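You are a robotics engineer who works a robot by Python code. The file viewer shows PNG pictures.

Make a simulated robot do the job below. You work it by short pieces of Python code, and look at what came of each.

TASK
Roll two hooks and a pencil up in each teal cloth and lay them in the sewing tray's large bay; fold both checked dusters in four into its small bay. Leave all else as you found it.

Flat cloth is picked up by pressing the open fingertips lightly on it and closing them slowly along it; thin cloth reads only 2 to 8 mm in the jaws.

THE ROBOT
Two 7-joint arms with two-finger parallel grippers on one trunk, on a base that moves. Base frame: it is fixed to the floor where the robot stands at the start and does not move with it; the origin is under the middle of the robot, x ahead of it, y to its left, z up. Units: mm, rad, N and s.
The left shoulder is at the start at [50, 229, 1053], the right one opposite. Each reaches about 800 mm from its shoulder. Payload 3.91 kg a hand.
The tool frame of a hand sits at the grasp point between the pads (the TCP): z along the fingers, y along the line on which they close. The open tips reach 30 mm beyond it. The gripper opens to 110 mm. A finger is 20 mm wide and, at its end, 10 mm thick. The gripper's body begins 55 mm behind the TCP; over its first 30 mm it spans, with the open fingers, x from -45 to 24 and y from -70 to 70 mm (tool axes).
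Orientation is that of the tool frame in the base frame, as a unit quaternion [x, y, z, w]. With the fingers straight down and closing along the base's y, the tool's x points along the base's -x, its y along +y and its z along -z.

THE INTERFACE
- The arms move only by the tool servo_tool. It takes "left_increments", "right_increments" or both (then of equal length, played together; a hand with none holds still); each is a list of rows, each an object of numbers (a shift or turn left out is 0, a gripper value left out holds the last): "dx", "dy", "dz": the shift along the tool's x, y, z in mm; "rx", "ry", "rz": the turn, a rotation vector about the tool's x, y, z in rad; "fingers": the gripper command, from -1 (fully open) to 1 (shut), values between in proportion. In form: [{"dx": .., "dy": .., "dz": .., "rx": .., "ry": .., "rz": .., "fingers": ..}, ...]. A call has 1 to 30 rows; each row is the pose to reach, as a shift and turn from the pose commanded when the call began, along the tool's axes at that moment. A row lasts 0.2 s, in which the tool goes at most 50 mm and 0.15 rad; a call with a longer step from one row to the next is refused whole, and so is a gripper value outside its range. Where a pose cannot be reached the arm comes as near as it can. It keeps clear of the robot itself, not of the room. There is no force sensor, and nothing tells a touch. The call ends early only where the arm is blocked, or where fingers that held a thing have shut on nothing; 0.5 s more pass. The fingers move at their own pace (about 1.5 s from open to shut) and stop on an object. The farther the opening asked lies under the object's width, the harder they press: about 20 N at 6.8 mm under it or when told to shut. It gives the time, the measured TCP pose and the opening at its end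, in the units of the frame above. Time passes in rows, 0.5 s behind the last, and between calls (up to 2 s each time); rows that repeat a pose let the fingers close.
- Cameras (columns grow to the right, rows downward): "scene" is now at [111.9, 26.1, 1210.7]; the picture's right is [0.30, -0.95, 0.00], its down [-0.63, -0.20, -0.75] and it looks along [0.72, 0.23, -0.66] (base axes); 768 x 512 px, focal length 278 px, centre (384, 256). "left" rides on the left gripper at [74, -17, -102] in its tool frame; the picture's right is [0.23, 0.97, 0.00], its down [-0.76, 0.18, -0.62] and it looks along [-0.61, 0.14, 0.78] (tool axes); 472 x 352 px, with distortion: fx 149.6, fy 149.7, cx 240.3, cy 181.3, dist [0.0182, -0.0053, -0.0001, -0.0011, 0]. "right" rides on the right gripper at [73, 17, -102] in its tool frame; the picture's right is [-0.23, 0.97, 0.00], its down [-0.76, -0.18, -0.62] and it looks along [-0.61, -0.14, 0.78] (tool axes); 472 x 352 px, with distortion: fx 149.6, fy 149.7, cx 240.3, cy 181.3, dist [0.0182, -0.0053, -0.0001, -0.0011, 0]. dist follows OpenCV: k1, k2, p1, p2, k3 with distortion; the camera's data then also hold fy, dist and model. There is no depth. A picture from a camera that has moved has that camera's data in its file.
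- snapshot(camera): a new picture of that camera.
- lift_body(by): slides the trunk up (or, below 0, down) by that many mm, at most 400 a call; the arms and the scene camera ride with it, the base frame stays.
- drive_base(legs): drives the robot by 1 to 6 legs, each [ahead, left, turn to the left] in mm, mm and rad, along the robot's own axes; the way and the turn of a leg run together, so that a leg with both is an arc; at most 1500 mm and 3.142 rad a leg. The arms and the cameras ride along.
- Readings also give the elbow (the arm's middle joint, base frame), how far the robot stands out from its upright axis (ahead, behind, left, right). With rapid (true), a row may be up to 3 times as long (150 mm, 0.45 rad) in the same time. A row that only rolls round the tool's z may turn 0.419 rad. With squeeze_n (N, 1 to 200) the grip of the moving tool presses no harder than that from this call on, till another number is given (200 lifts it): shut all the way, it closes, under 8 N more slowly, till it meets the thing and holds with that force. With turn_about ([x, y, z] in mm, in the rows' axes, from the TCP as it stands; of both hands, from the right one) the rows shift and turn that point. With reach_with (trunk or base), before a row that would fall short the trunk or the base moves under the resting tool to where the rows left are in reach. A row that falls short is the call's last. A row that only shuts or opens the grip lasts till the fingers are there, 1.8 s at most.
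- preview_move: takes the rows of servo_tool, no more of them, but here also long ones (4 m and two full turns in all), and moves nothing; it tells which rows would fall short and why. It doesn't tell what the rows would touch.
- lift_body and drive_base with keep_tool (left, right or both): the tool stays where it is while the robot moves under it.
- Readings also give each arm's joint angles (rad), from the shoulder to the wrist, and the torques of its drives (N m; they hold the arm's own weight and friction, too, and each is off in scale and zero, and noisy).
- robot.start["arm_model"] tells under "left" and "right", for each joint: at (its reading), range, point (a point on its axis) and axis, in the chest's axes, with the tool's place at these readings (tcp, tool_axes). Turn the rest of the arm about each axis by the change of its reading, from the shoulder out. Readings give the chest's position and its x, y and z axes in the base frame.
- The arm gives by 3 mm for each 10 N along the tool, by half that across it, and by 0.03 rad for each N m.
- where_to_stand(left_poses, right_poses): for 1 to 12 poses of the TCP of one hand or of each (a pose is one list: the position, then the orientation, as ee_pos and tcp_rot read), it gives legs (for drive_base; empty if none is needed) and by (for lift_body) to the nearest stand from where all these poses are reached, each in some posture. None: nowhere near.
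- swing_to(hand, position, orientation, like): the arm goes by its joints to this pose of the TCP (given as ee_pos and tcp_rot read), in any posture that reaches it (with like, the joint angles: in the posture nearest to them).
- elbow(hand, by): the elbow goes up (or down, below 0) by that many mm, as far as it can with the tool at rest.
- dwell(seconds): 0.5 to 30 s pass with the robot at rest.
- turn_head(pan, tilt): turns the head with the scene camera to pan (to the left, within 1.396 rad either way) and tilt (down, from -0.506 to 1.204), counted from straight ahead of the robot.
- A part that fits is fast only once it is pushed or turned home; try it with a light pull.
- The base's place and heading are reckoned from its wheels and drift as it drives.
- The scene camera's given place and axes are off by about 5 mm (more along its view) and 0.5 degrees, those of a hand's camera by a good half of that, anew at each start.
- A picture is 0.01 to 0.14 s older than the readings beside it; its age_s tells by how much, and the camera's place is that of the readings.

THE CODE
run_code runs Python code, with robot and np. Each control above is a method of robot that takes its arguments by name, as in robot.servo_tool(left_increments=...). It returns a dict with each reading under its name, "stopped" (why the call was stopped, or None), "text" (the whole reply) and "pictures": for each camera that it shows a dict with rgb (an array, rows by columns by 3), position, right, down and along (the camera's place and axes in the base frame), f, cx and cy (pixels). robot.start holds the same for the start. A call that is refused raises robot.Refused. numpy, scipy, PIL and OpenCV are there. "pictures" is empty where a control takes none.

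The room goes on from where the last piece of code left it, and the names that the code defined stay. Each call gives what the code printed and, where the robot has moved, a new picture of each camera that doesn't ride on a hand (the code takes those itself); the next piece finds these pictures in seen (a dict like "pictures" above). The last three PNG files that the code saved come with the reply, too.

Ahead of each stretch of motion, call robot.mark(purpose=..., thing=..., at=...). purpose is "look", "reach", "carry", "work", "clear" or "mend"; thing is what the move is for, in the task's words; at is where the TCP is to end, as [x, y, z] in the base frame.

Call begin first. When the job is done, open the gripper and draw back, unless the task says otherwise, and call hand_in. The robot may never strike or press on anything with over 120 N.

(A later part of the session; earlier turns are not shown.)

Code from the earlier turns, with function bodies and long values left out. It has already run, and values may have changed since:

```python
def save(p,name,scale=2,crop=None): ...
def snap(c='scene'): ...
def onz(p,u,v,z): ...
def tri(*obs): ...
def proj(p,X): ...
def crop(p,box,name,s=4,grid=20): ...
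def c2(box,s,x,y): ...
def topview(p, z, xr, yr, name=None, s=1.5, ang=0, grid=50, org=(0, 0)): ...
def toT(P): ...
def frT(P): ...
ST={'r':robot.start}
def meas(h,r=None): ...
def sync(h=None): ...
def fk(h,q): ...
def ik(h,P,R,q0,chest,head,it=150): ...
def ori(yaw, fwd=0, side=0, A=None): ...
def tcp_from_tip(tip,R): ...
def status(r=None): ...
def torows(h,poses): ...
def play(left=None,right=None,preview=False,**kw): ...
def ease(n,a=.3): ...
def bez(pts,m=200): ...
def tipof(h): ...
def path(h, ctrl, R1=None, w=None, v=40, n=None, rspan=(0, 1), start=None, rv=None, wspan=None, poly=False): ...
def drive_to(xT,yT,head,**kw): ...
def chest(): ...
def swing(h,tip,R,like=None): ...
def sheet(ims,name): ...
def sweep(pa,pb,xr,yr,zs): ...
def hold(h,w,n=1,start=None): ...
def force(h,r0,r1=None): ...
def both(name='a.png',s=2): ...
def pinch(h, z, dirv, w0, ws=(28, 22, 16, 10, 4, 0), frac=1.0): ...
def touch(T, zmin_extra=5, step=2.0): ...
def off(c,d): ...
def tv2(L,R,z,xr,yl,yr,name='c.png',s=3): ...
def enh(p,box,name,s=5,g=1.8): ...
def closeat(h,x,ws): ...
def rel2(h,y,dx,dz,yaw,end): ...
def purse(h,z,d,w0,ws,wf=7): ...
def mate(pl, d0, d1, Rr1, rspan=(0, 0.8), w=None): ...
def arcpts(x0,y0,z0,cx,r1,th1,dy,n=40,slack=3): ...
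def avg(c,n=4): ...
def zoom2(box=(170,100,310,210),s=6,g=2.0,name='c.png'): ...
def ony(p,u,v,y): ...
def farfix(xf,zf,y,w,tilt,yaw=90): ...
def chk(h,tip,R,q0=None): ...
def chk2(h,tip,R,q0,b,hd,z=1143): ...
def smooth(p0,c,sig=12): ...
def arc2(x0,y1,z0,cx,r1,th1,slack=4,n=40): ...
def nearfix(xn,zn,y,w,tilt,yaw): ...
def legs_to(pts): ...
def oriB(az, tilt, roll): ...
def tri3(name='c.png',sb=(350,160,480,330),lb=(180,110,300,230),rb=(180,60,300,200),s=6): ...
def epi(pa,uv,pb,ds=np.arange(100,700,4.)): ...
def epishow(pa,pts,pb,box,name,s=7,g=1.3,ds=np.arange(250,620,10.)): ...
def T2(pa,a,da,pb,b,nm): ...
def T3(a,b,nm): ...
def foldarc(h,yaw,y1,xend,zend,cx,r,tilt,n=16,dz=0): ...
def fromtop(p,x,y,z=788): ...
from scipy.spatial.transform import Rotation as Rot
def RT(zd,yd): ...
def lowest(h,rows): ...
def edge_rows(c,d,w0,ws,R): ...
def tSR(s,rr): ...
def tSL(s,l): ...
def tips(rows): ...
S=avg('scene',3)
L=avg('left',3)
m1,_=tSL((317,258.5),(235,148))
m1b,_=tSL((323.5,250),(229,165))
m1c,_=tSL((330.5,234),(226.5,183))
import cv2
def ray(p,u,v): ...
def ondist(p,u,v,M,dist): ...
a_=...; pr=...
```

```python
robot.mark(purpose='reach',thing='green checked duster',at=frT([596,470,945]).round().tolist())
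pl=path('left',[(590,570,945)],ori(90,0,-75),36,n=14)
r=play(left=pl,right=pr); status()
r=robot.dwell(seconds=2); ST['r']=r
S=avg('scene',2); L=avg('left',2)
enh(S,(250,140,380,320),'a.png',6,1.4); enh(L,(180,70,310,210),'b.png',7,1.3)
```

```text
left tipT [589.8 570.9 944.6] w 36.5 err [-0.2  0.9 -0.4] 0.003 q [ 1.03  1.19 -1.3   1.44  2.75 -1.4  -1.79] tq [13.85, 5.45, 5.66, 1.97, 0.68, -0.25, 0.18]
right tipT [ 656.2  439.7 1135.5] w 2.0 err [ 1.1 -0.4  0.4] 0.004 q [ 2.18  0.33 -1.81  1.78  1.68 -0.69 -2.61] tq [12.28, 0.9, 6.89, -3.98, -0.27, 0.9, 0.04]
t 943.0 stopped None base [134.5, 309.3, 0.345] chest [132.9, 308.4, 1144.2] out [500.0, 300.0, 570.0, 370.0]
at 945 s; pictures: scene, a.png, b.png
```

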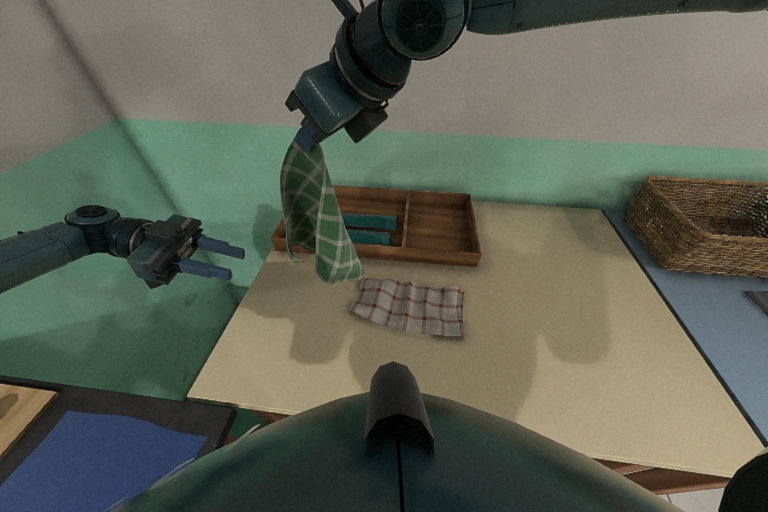

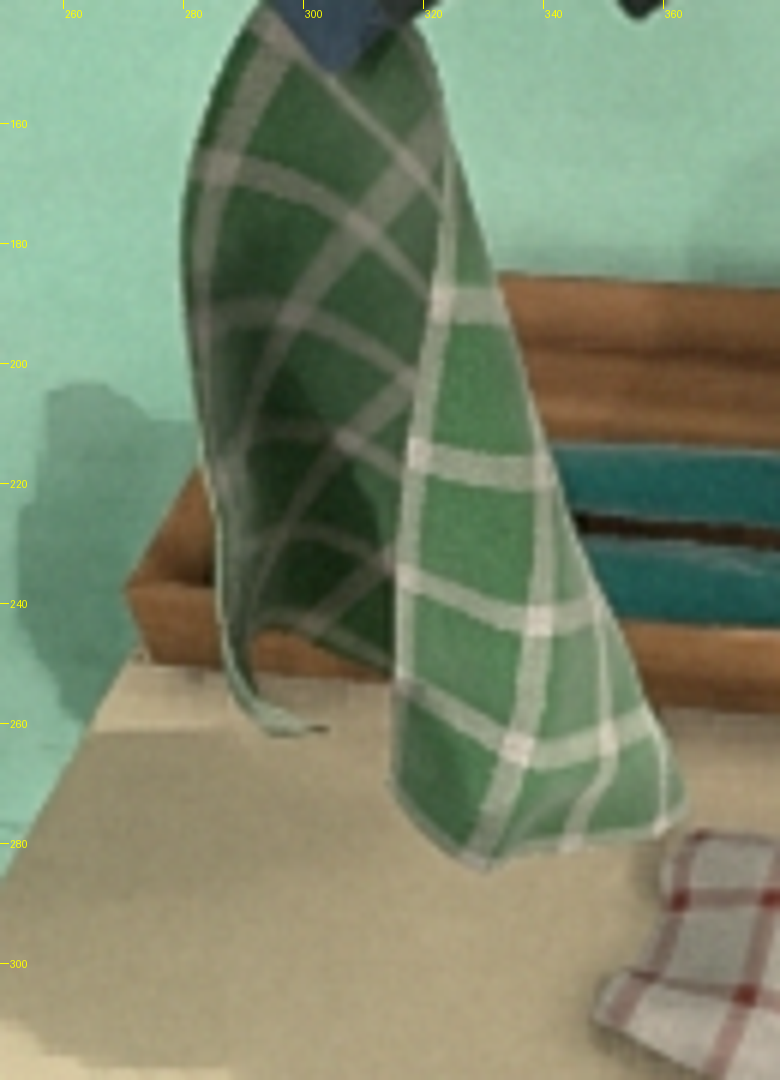

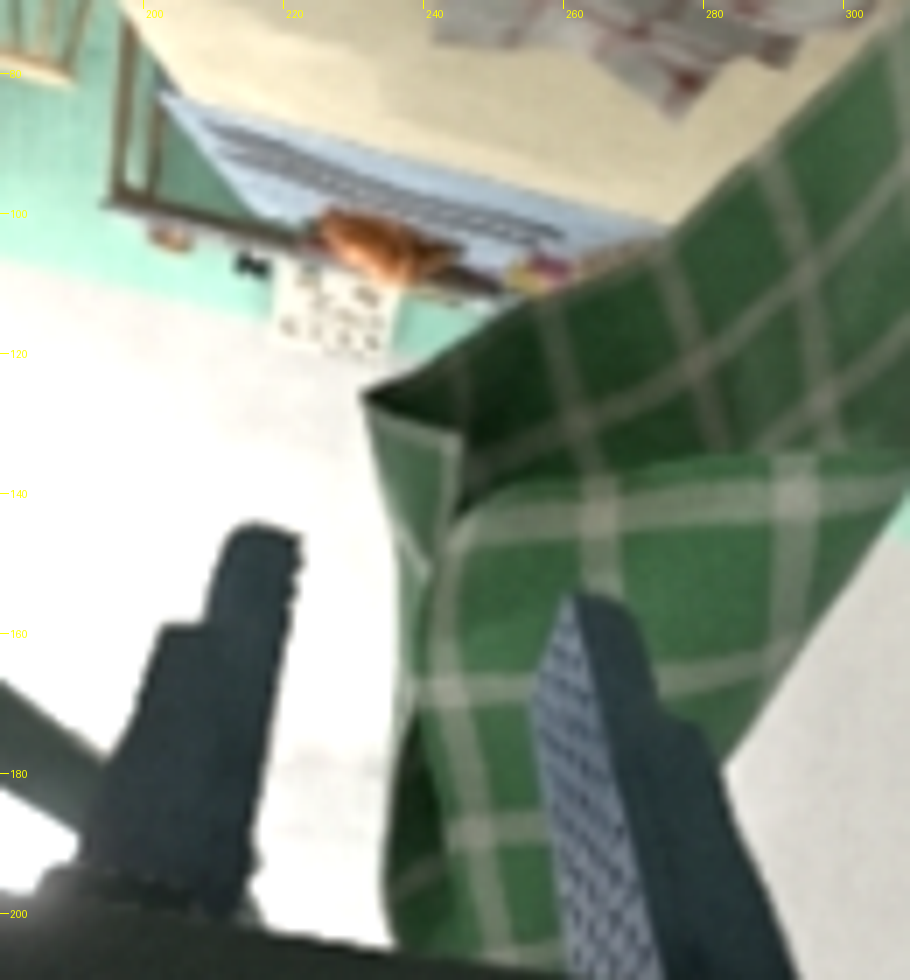

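```python
S=avg('scene',3); L=avg('left',3)
for nm,s,l in [('corner',(314.3,270),(245.5,131)),('m1',(331,284),(231,126)),('e2',(315.5,253.5),(241.5,151)),('e3',(315.5,235),(238.5,168)),('oppA',(294,261.5),(244,144)),('oppB',(289,253),(265,139)),('oppC',(286,236),(241,168)),('opptip',(304,261),(243,148))]:
    print(nm,*tSL(s,l))
enh(S,(275,200,350,295),'a.png',10,1.5); enh(L,(215,110,285,200),'b.png',10,1.3)
```

```text
corner [603.0, 446.0, 929.0] 1.6
m1 [578.0, 410.0, 929.0] 1.4
e2 [606.0, 438.0, 967.0] 2.7
e3 [609.0, 431.0, 1004.0] 3.8
oppA [603.0, 478.0, 947.0] 2.1
oppB [630.0, 500.0, 932.0] 5.0
oppC [609.0, 481.0, 991.0] 7.7
opptip [603.0, 459.0, 955.0] 0.7
at 945 s; pictures: a.png, b.png
```

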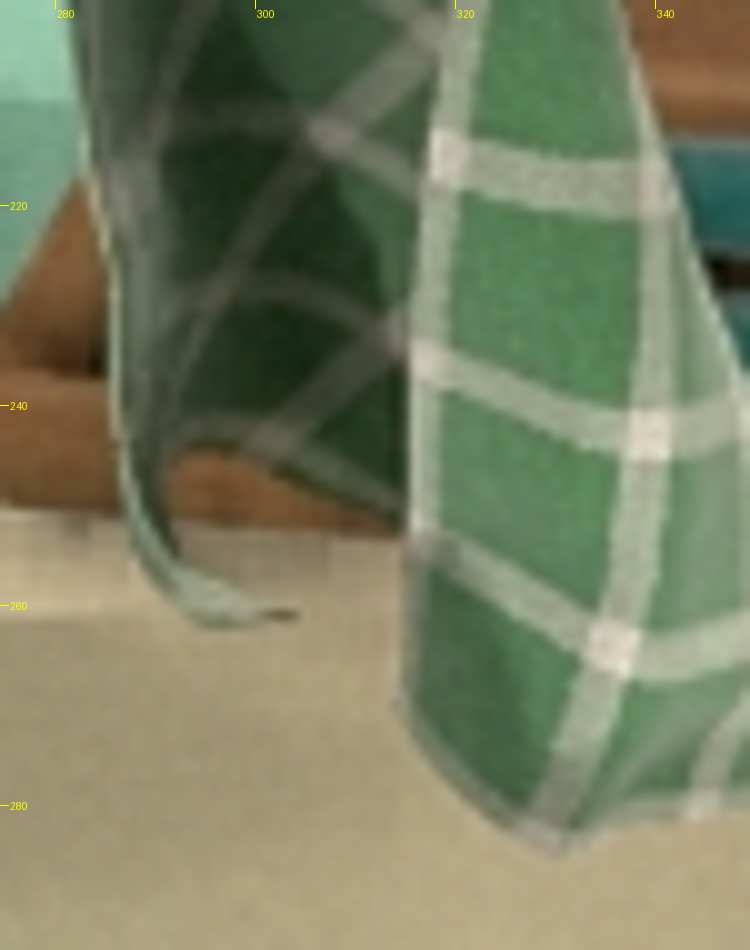

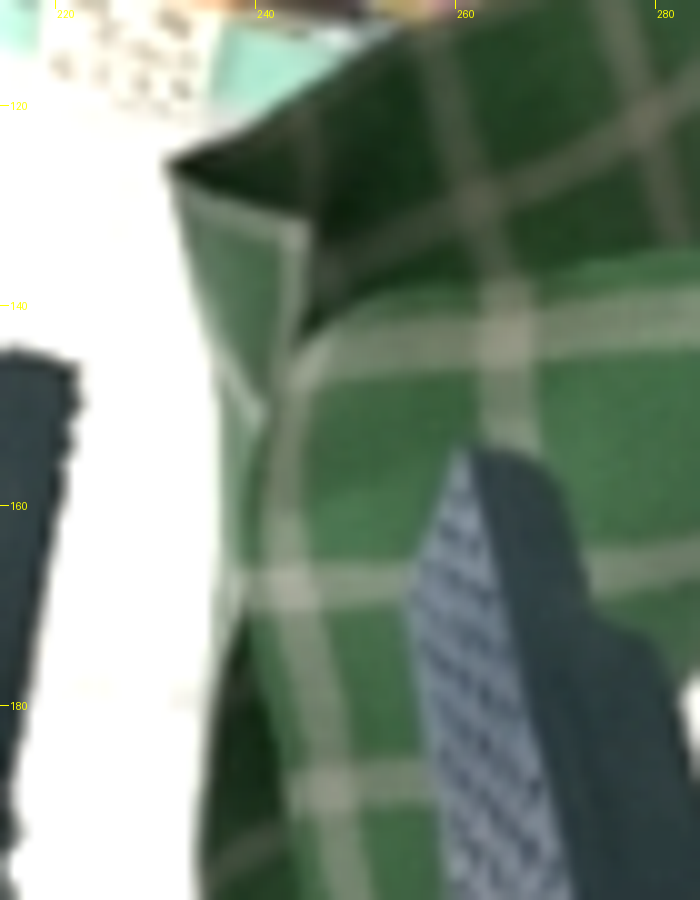

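```python
Rg=ori(90,0,-98)
robot.mark(purpose='reach',thing='green checked duster',at=frT([595,454,937]).round().tolist())
pl=path('left',[(593,530,926),(595,490,928),(595,462,933)],Rg,30,n=9,rspan=(0,0.7))
print(lowest('left',pl)[-2:]); t_=play(left=pl,preview=True)['text']
if 'every' in t_:
    r=play(left=pl); status(); print(toT(r['left_elbow']).round())
    S=avg('scene',2); L=avg('left',2)
    enh(S,(265,210,350,300),'a.png',9,1.5); enh(L,(195,100,295,200),'b.png',9,1.3)
```

```text
[[558, 605, 818], [558, 599, 819]]
every row is in reach
left tipT [594.7 462.3 932.7] w 30.5 err [-0.2  0.3 -0.3] 0.003 q [ 0.51  0.86 -0.77  1.46  2.73 -1.34 -1.78] tq [12.8, 6.6, 5.03, 5.11, 0.82, -0.34, 0.03]
right tipT [ 656.2  439.7 1135.6] w 2.0 err [ 1.2 -0.4  0.5] 0.003 q [ 2.18  0.33 -1.81  1.78  1.68 -0.69 -2.61] tq [12.29, 0.28, 5.79, -3.43, -0.42, 1.01, -0.03]
t 947.4 stopped None base [134.5, 309.3, 0.345] chest [132.9, 308.4, 1144.0] out [500.0, 300.0, 520.0, 370.0]
[308. 743. 964.]
at 948 s; pictures: scene, a.png, b.png
```

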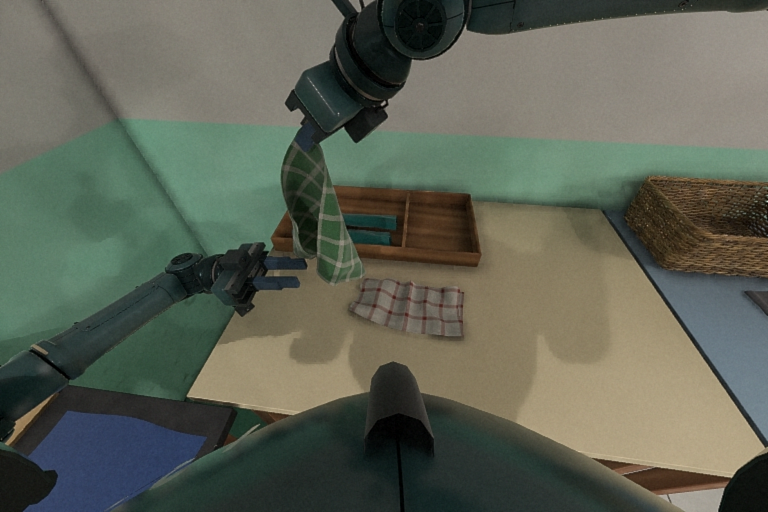

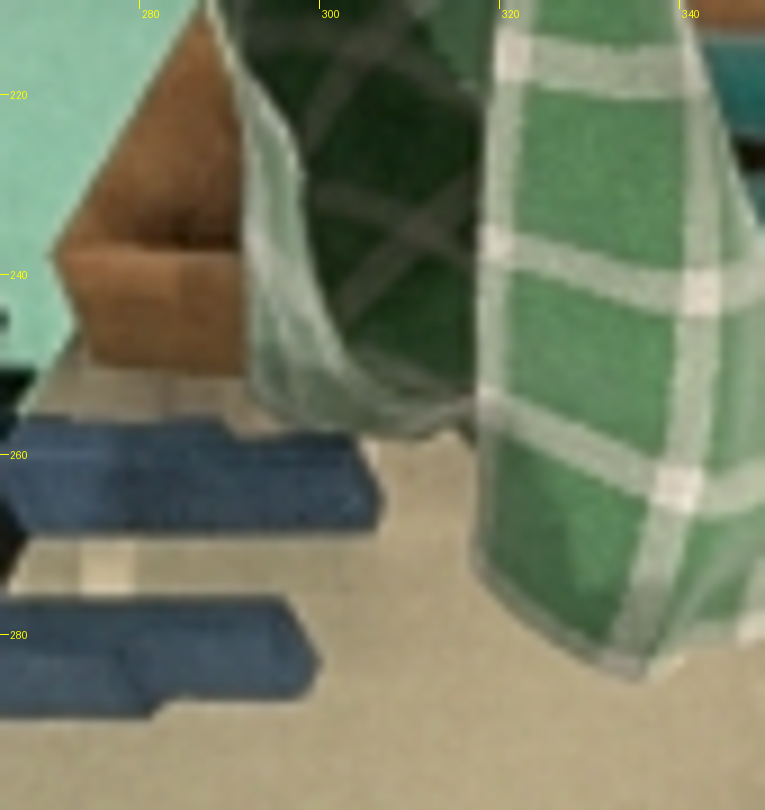

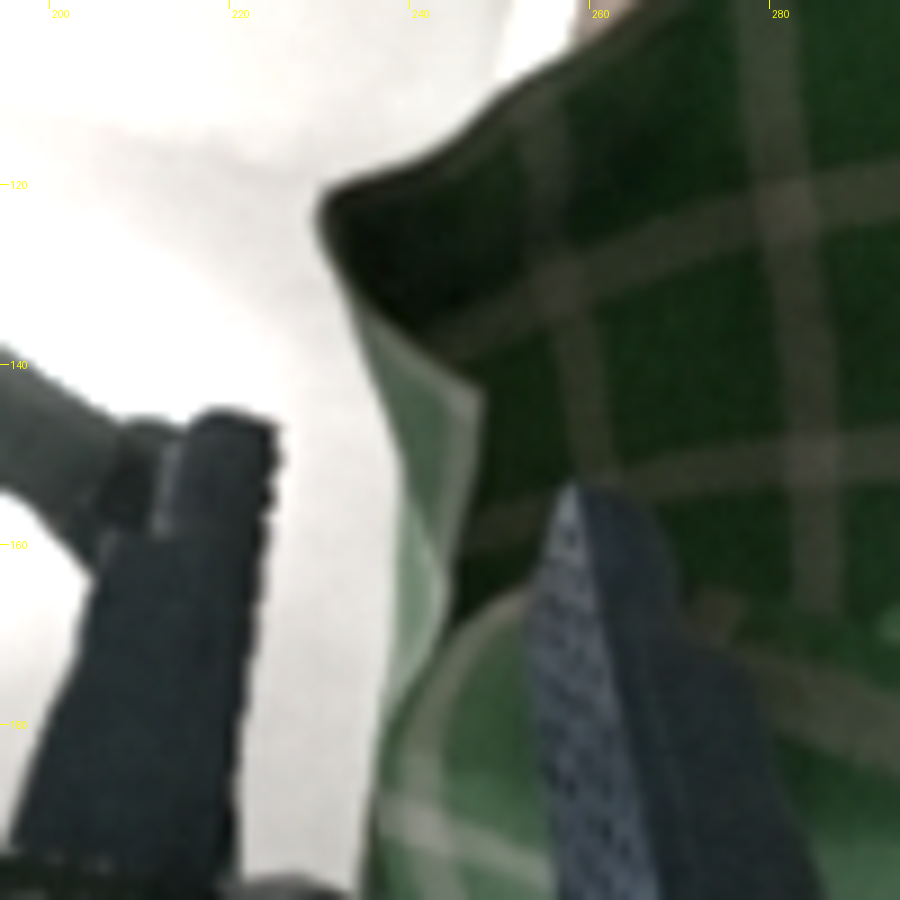

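```python
S=avg('scene',2); L=avg('left',2)
c_,e_=tSL((317,272),(248.5,143)); print(c_,e_, tSL((317.5,254),(243.5,166)), tSL((335.5,285),(230,122)))
enh(S,(265,210,350,300),'a.png',9,1.5); enh(L,(195,100,295,200),'b.png',9,1.3)
```

```text
[602.0, 441.0, 928.0] 0.4 ([606.0, 434.0, 968.0], 1.1) ([578.0, 403.0, 928.0], 0.3)
at 948 s; pictures: a.png, b.png
```

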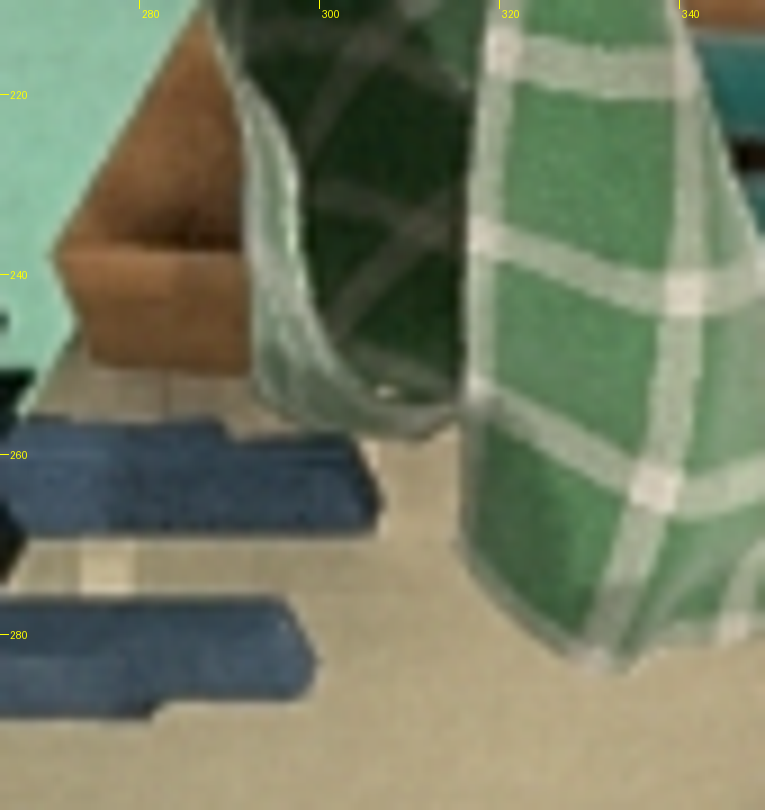

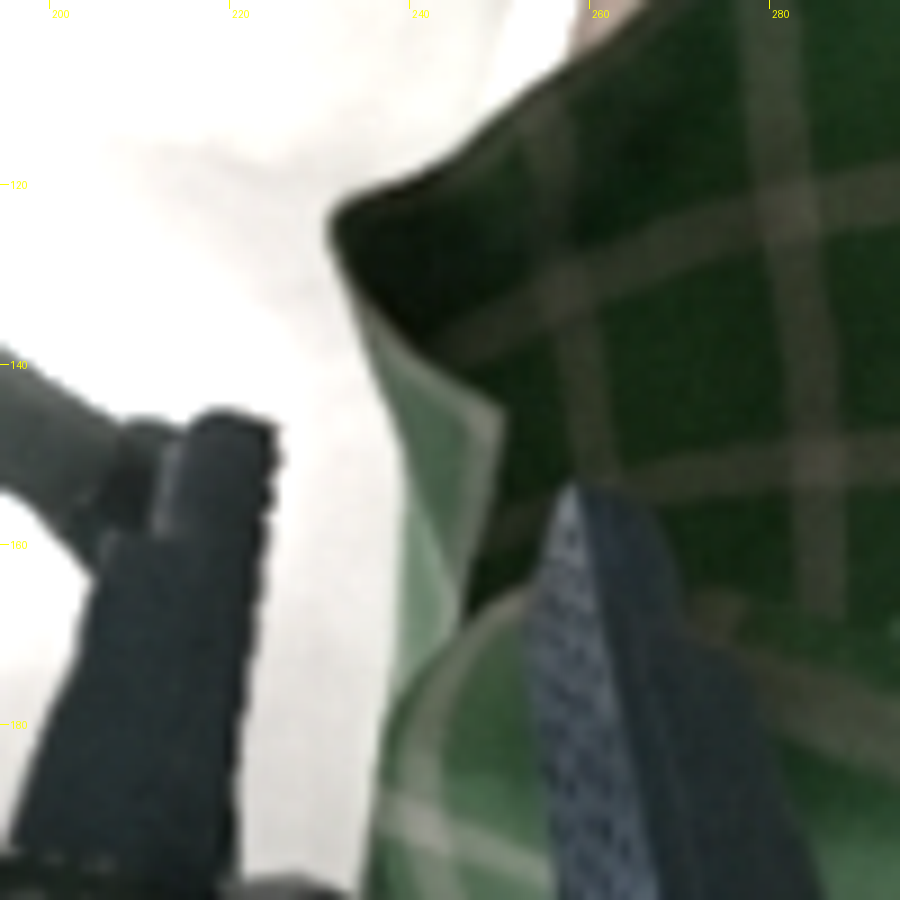

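```python
pl=path('left',[(597,442,934),(597,422,941)],None,30,n=5)
r=play(left=pl); status()
S=avg('scene',2); L=avg('left',2)
enh(S,(275,210,360,300),'a.png',9,1.5); enh(L,(195,110,295,210),'b.png',9,1.3)
```

```text
left tipT [596.5 422.7 940.9] w 30.5 err [-0.5  0.6 -0.1] 0.004 q [ 0.43  0.74 -0.63  1.55  2.57 -1.27 -1.66] tq [12.87, 4.29, 4.62, 5.2, 0.73, -0.09, 0.04]
right tipT [ 656.1  439.7 1135.4] w 2.0 err [ 1.1 -0.4  0.4] 0.003 q [ 2.18  0.33 -1.81  1.78  1.68 -0.69 -2.61] tq [12.88, 1.08, 6.06, -3.81, -0.35, 0.96, 0.07]
t 949.6 stopped None base [134.5, 309.3, 0.345] chest [132.9, 308.4, 1143.8] out [500.0, 300.0, 500.0, 370.0]
at 950 s; pictures: scene, a.png, b.png
```

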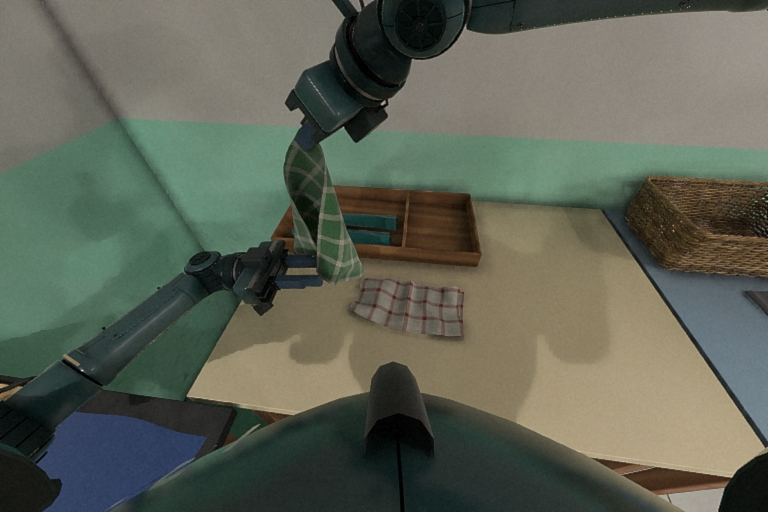

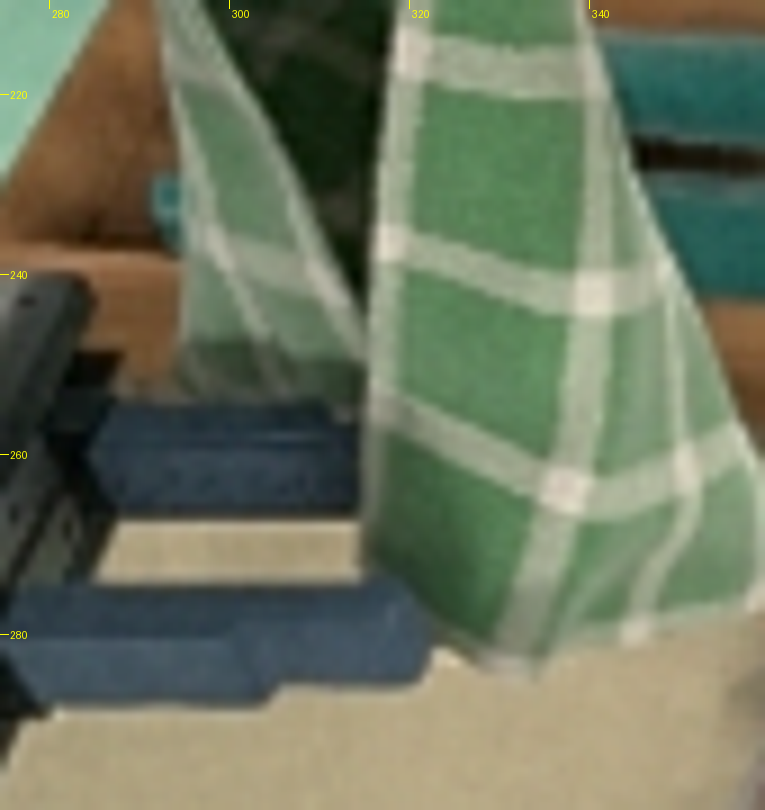

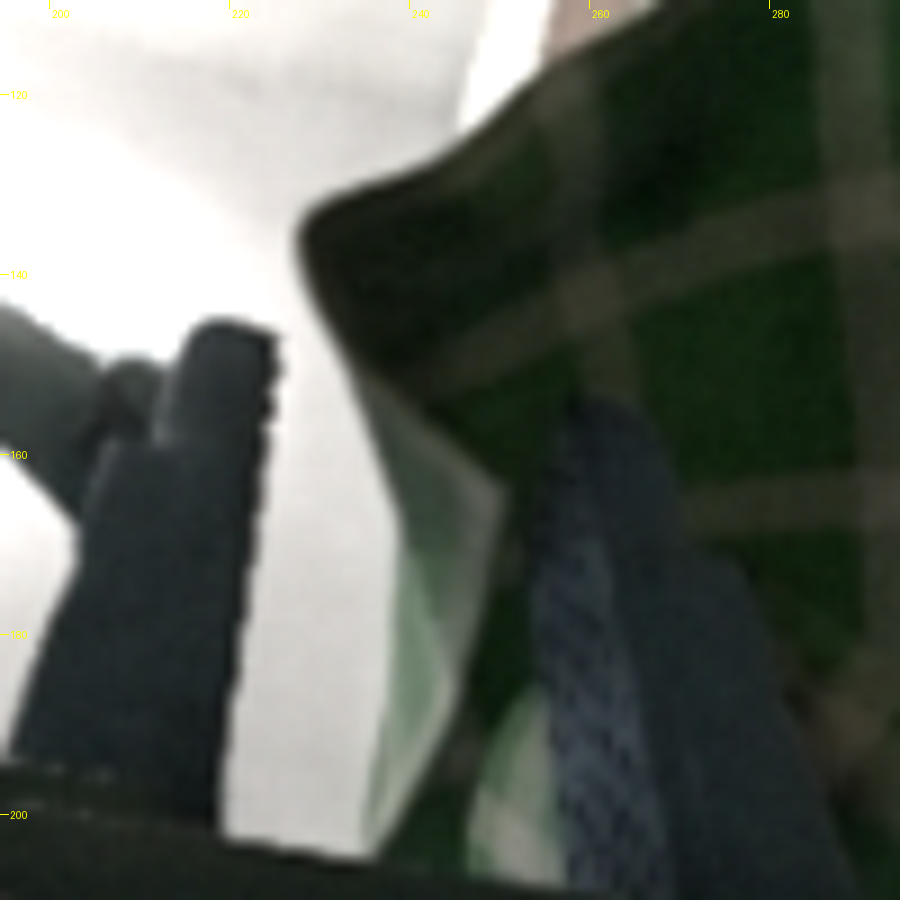

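```python
print(tSL((314.5,272),(251,164)))
r=play(left=hold('left',0,1)); status()
S=avg('scene',2); L=avg('left',2)
enh(S,(275,210,360,300),'a.png',9,1.5); enh(L,(195,110,295,210),'b.png',9,1.3)
```

```text
([603.0, 446.0, 927.0], 0.2)
left tipT [596.5 422.8 940.7] w 2.0 err [-0.5  0.8 -0.3] 0.004 q [ 0.43  0.74 -0.64  1.55  2.57 -1.27 -1.66] tq [12.82, 4.82, 5.04, 5.9, 0.72, -0.04, 0.11]
right tipT [ 656.3  439.7 1135.5] w 2.0 err [ 1.2 -0.4  0.4] 0.004 q [ 2.18  0.33 -1.81  1.78  1.68 -0.69 -2.61] tq [12.82, 0.4, 5.92, -3.53, -0.38, 0.94, 0.1]
t 951.4 stopped None base [134.5, 309.3, 0.345] chest [132.9, 308.4, 1143.8] out [500.0, 300.0, 500.0, 370.0]
at 952 s; pictures: scene, a.png, b.png
```

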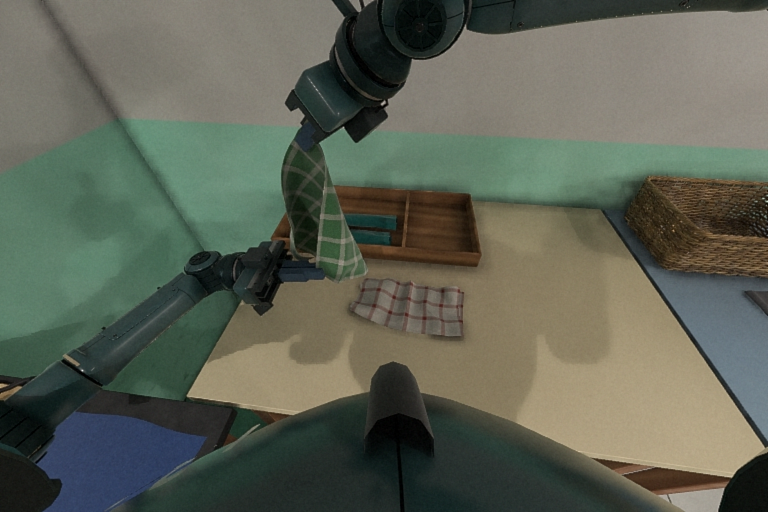

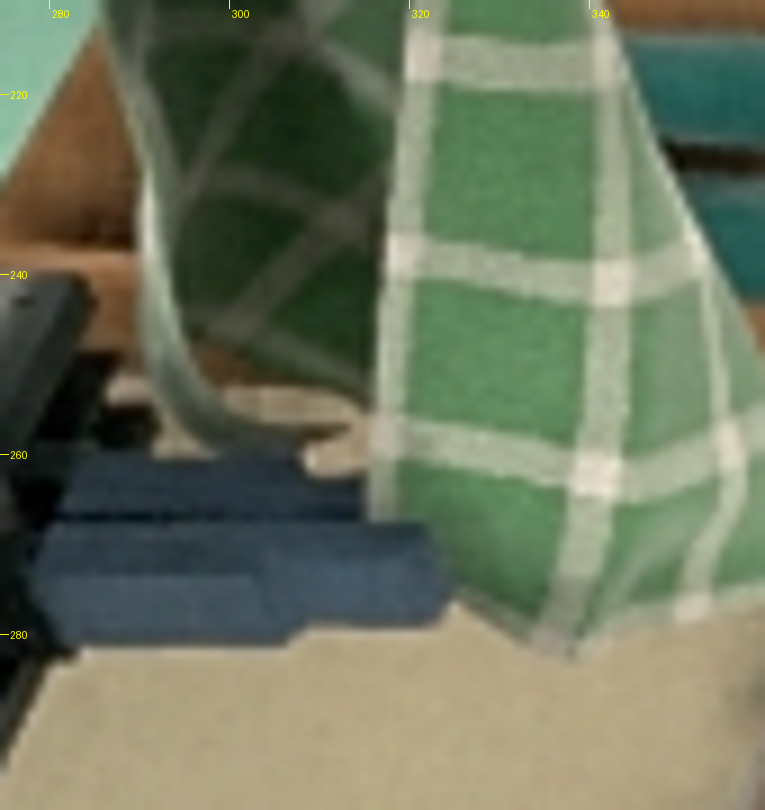

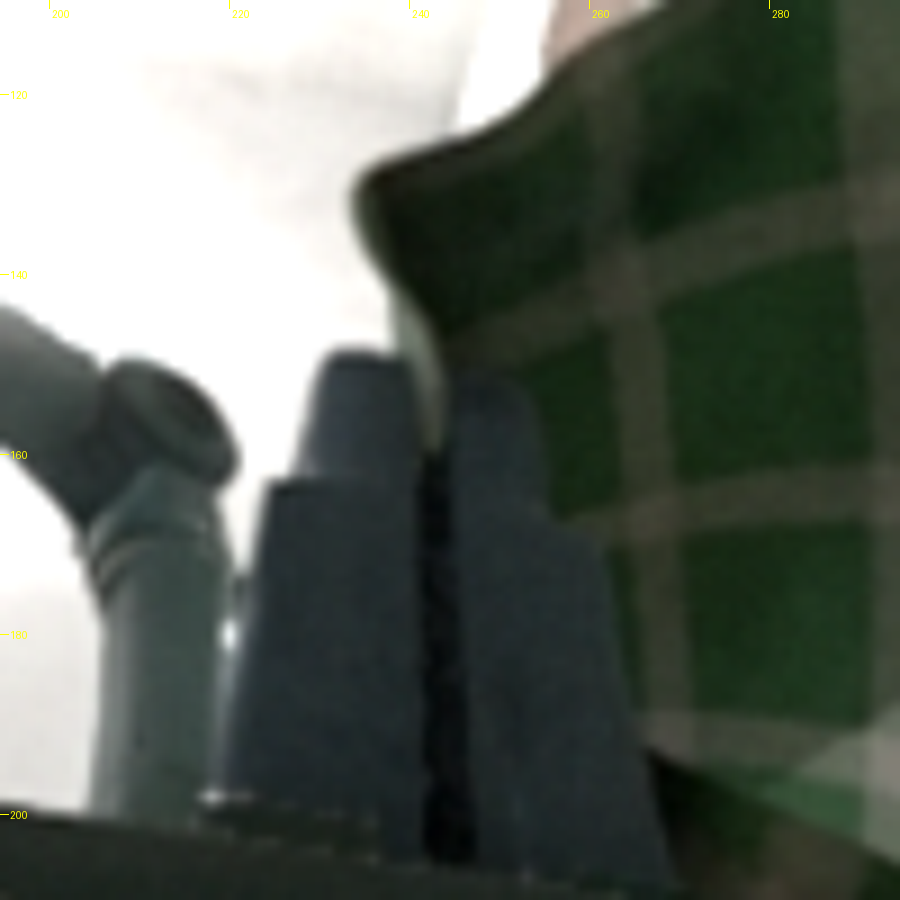

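```python
robot.mark(purpose='work',thing='green checked duster',at=frT([660,535,1090]).round().tolist())
pr=path('right',[(658,432,1105),(660,438,1062)],ori(-90,0,13),0)
n=len(pr)
pl=path('left',[(598,490,950),(620,590,1000),(660,634,1062)],ori(90,0,-18),0,n=n)
print(n,np.linalg.norm(tips(pl)-tips(pr),axis=1).round())
print(np.round([toT(R.as_matrix()[:,0])[:2] for p,R,w in pr[::4]],2).tolist())
t_=play(left=pl,right=pr,preview=True)['text']
```

```text
25 [202. 200. 197. 193. 188. 183. 178. 173. 169. 166. 164. 162. 162. 162.
 164. 166. 169. 173. 177. 182. 186. 190. 193. 195. 196.]
[[0.26, 0.62], [0.53, 0.48], [0.84, 0.09], [0.89, -0.37], [0.64, -0.77], [0.22, -0.96], [-0.0, -0.97]]
every row is in reach
at 952 s; pictures: scene
```

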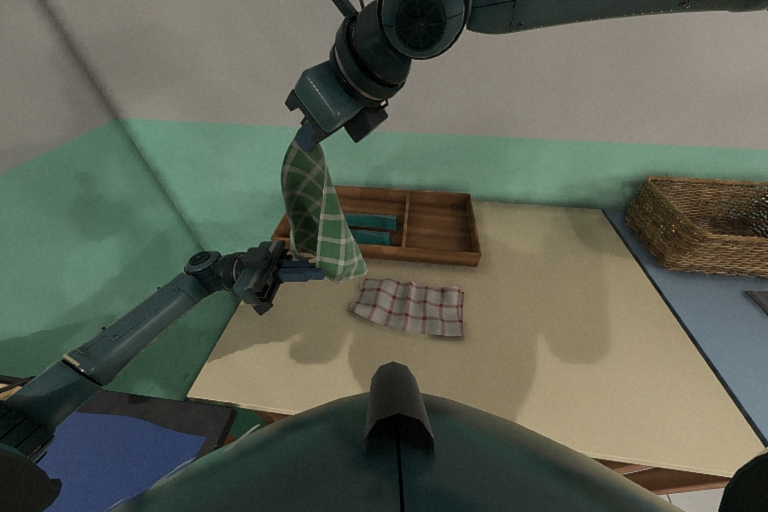

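```python
pr=path('right',[(658,432,1130),(660,438,1075)],ori(-90,0,13),0)
n=len(pr)
pl=path('left',[(598,490,960),(620,590,1015),(660,634,1075)],ori(90,0,-18),0,n=n)
assert np.linalg.norm(tips(pl)-tips(pr),axis=1).max()<206
r=play(left=pl,right=pr); status()
r=robot.dwell(seconds=1); ST['r']=r
S=avg('scene',2)
enh(S,(150,140,350,330),'a.png',5,1.4); L,Rr=both('b.png',2)
```

```text
left tipT [ 659.5  634.3 1074.8] w 2.0 err [-0.5  0.3 -0.2] 0.002 q [ 1.57  0.91 -1.11  1.35  1.78 -1.91 -1.16] tq [17.75, -0.55, 5.52, 0.51, 0.08, 0.22, 0.07]
right tipT [ 660.4  438.4 1075.8] w 2.0 err [0.3 0.4 0.8] 0.005 q [ 2.17 -0.06 -2.    1.16  2.4  -1.24 -0.43] tq [13.85, 3.45, 4.33, -4.0, 0.0, 0.63, 0.05]
t 957.5 stopped None base [134.5, 309.3, 0.345] chest [132.8, 308.3, 1145.6] out [570.0, 300.0, 530.0, 300.0]
at 959 s; pictures: scene, a.png, b.png
```

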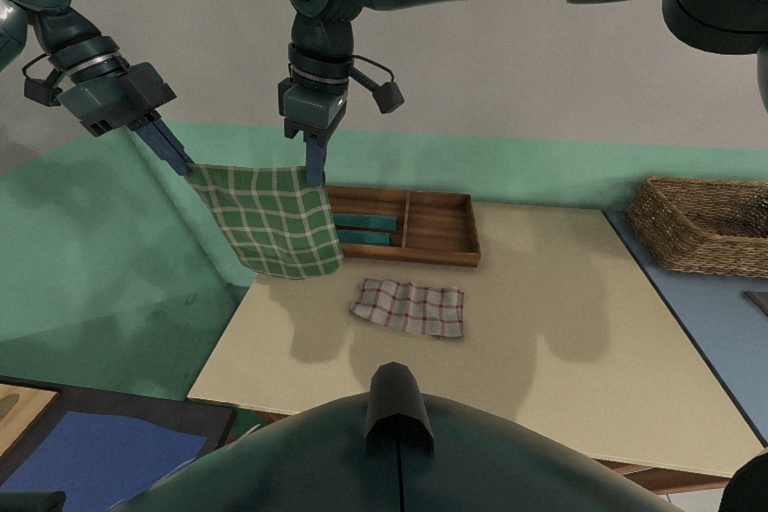

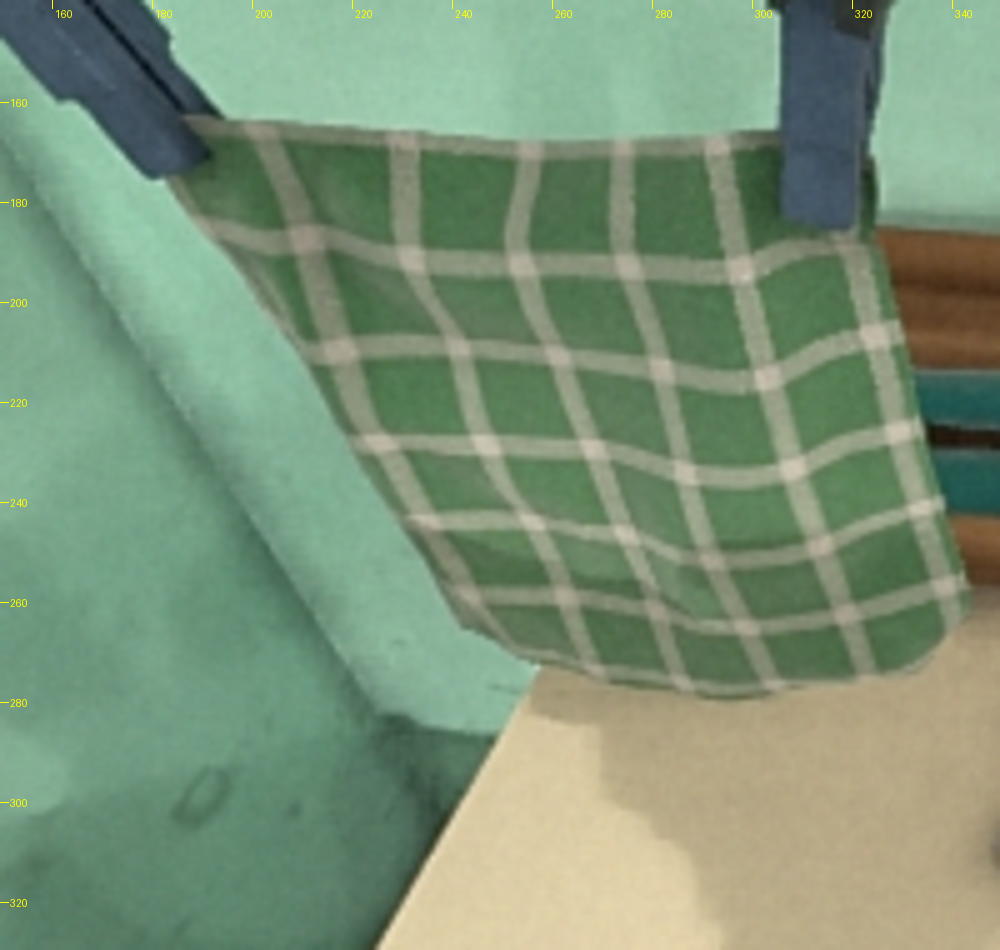

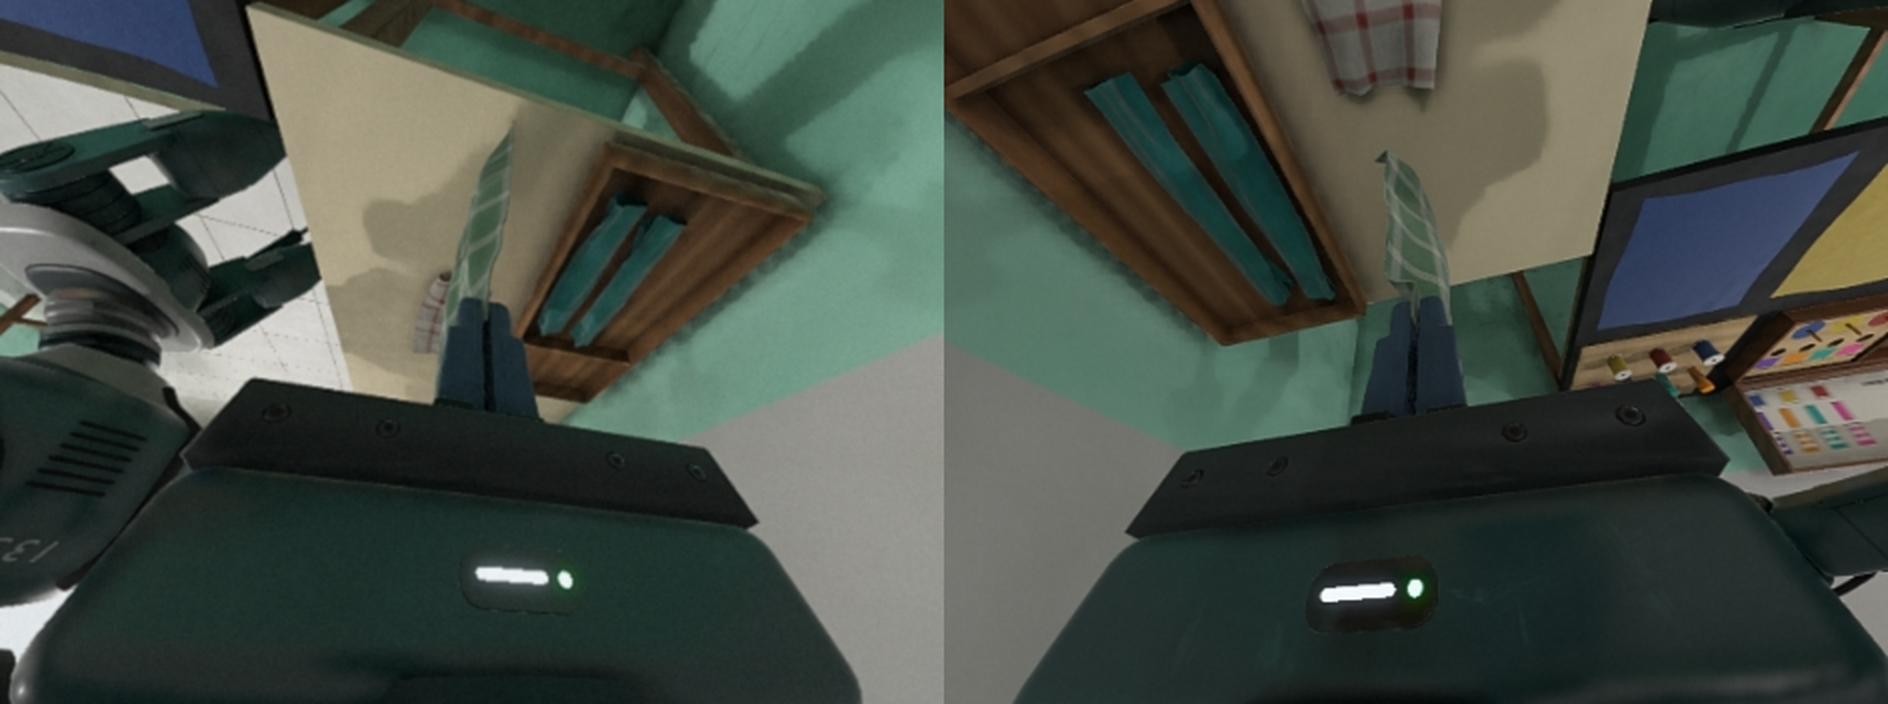

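```python
status()
robot.mark(purpose='carry',thing='green checked duster',at=frT([678,552,1060]).round().tolist())
pr=path('right',[(678,449,1035)],ori(-90,3,11),0,n=6)
pl=path('left',[(678,657,1035)],ori(90,3,-18),0,n=6)
r0=ST['r']
r=play(left=pl,right=pr); status(); print(force('left',r0),force('right',r0))
S=avg('scene',3); L=avg('left',2); Rr=avg('right',2)
enh(S,(150,160,350,330),'a.png',5,1.4); enh(L,(170,30,310,200),'b.png',5,1.4); enh(Rr,(170,40,310,200),'c.png',5,1.4)
```

```text
left tipT [ 660.1  634.6 1075. ] w 2.0 err [ 0.1  0.7 -0. ] 0.003 q [ 1.57  0.9  -1.11  1.34  1.78 -1.91 -1.16] tq [17.57, -0.61, 5.53, 1.22, 0.21, 0.15, 0.08]
right tipT [ 660.6  438.4 1075.5] w 2.0 err [0.5 0.3 0.5] 0.005 q [ 2.17 -0.06 -2.    1.16  2.4  -1.24 -0.43] tq [14.27, 3.04, 4.42, -4.09, 0.11, 0.49, 0.08]
t 958.6 stopped None base [134.5, 309.3, 0.345] chest [133.0, 308.5, 1145.4] out [570.0, 300.0, 530.0, 300.0]
left tipT [ 677.6  657.6 1034.7] w 2.0 err [-0.4  0.5 -0.3] 0.004 q [ 1.54  0.94 -1.2   1.31  1.76 -1.78 -1.28] tq [18.21, -0.56, 5.81, 0.96, 0.23, 0.19, 0.09]
right tipT [ 678.8  449.  1036. ] w 2.0 err [ 0.8 -0.1  1. ] 0.005 q [ 2.1  -0.13 -2.05  1.1   2.34 -1.19 -0.44] tq [15.07, 3.32, 4.45, -4.55, -0.01, 0.37, 0.06]
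t 960.9 stopped None base [134.5, 309.3, 0.345] chest [133.0, 308.5, 1145.1] out [580.0, 300.0, 540.0, 300.0]
[0.1 0.2 1. ] [ 0.1 -1.   1.5]
at 961 s; pictures: scene, a.png, b.png, c.png
```

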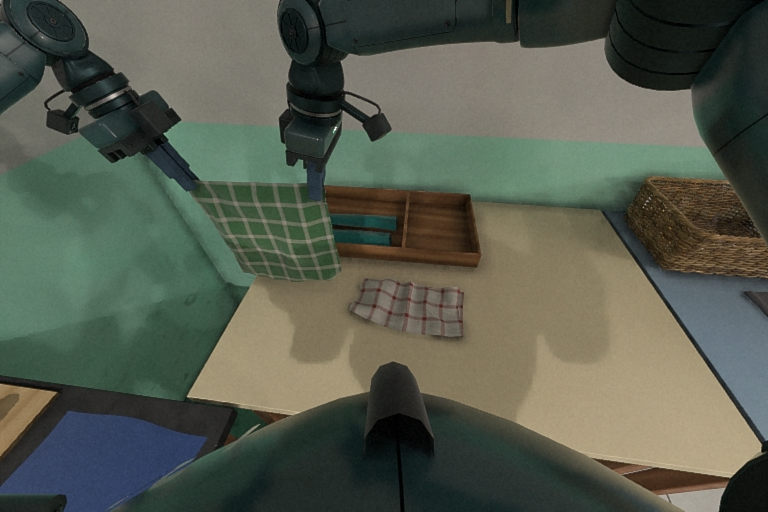

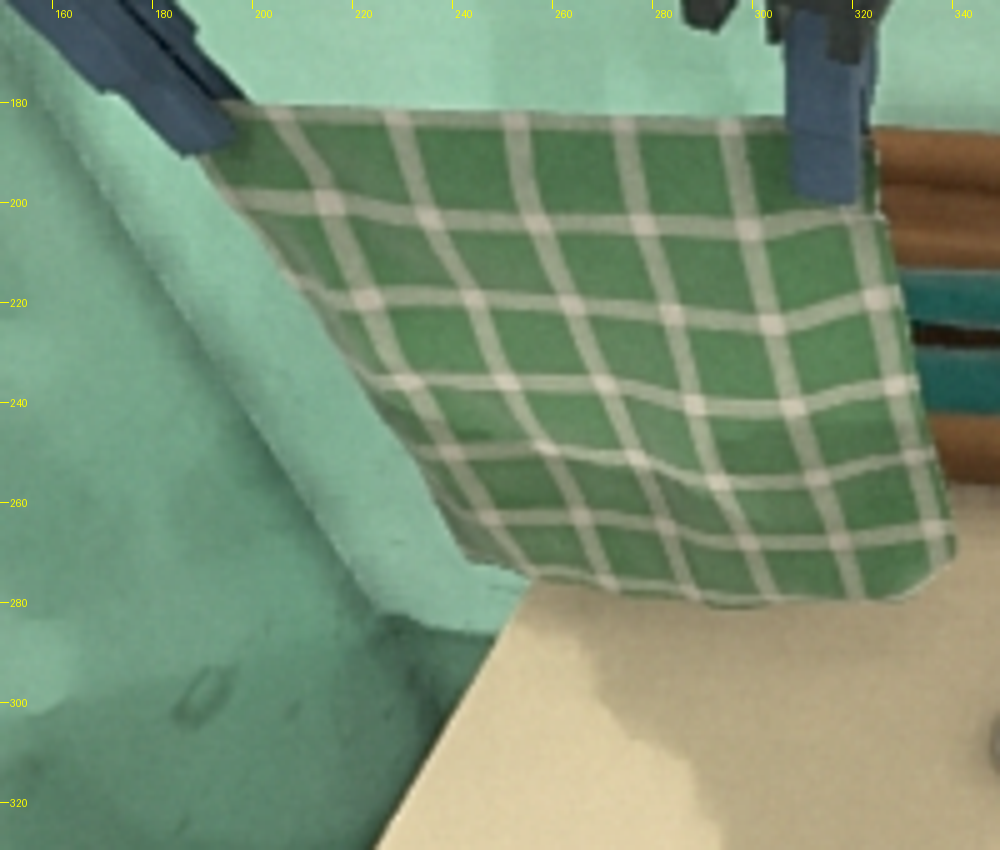

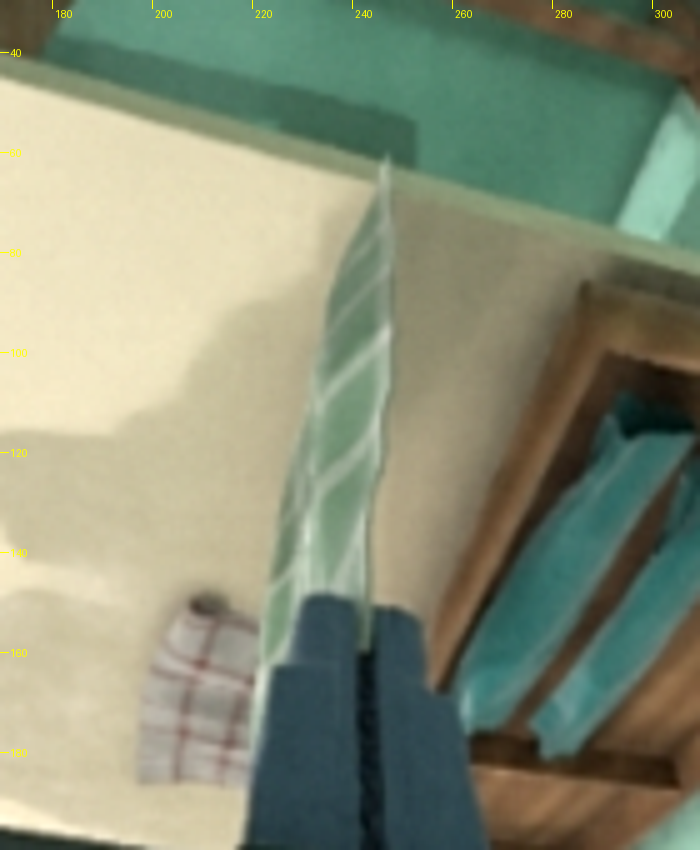

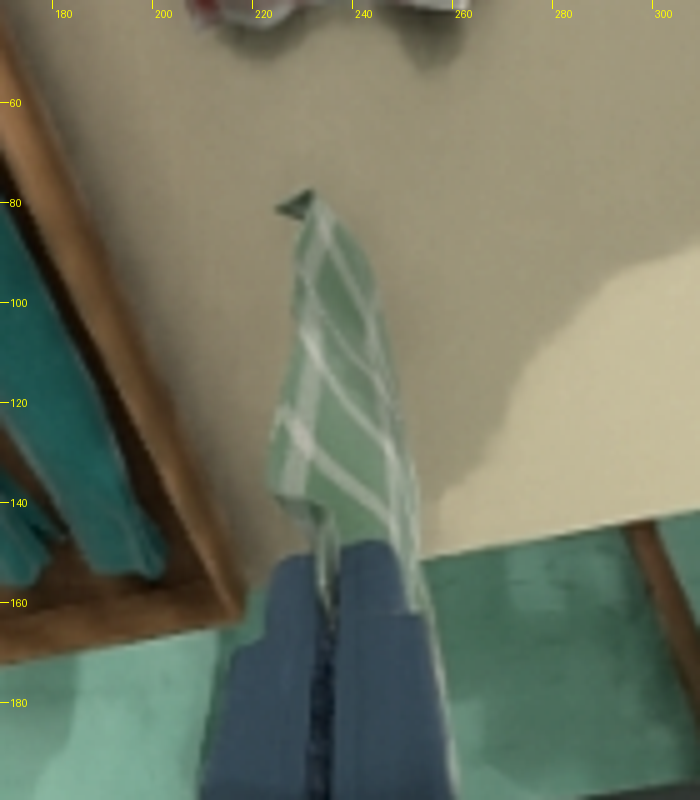

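```python
print('BL',tSL((242.5,271.5),(247,60)),'BR',tSR((340.5,271),(232.5,77.5)),'ear',tSR((334,270),(224.5,81)))
for u,v in [(180,44.8),(240,62),(300,78.5)]: print('edge L', toT(onz(L,u,v,784)).round())
for u,v in [(255,277),(226,328)]: print('edge S', toT(onz(S,u,v,786)).round())
def onx(p,u,v,x):
    o,d=ray(p,u,v); dT=toT(o+d)-toT(o); oT=toT(o); return (oT+dT*(x-oT[0])/dT[0]).round()
for u,v in [(193,179.5),(205,181),(253,181.5),(296,182.5),(306,183),(325,202),(215,200),(300,205.5)]: print(u,v,onx(S,u-2.3,v+2.3,678))
```

```text
BL ([683.0, 665.0, 805.0], 0.9) BR ([690.0, 433.0, 838.0], 1.0) ear ([708.0, 448.0, 817.0], 8.1)
edge L [562. 653. 784.]
edge L [673. 652. 784.]
edge L [801. 652. 784.]
edge S [694. 643. 786.]
edge S [558. 642. 786.]
193 179.5 [ 678.  656. 1050.]
205 181 [ 678.  635. 1049.]
253 181.5 [ 678.  549. 1055.]
296 182.5 [ 678.  476. 1058.]
306 183 [ 678.  460. 1059.]
325 202 [ 678.  434. 1025.]
215 200 [ 678.  635. 1011.]
300 205.5 [ 678.  480. 1013.]
at 961 s; pictures: none, as the robot has not moved
```

```python
robot.mark(purpose='work',thing='green checked duster',at=frT([478,565,865]).round().tolist())
YL,YR=670,460.5
pr1=path('right',[(678,YR,1028)],None,0,n=3); pl1=path('left',[(678,YL,1036)],None,0,n=3)
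pr2=path('right',[(672,YR,1000),(580,YR,915),(486,YR,838)],ori(-90,16,11),0,n=18,start=pr1[-1],poly=True)
pl2=path('left',[(672,YL,1008),(577,YL,922),(480,YL,842)],ori(90,16,-18),0,n=18,start=pl1[-1],poly=True)
pl=pl1+pl2; pr=pr1+pr2
print(np.linalg.norm(tips(pl)-tips(pr),axis=1).round(1)); print(tips(pr).round()[::2].tolist())
t_=play(left=pl,right=pr,preview=True)['text']
```

```text
[208.4 209.1 209.7 209.6 209.6 209.6 209.6 209.6 209.6 209.6 209.6 209.6
 209.6 209.6 209.6 209.6 209.6 209.6 209.6 209.6 209.6]
[[678.0, 452.0, 1033.0], [678.0, 461.0, 1028.0], [675.0, 461.0, 1015.0], [663.0, 461.0, 992.0], [635.0, 460.0, 966.0], [606.0, 461.0, 939.0], [577.0, 460.0, 913.0], [547.0, 461.0, 888.0], [517.0, 461.0, 864.0], [496.0, 460.0, 846.0], [486.0, 461.0, 838.0]]
every row is in reach
at 961 s; pictures: scene
```

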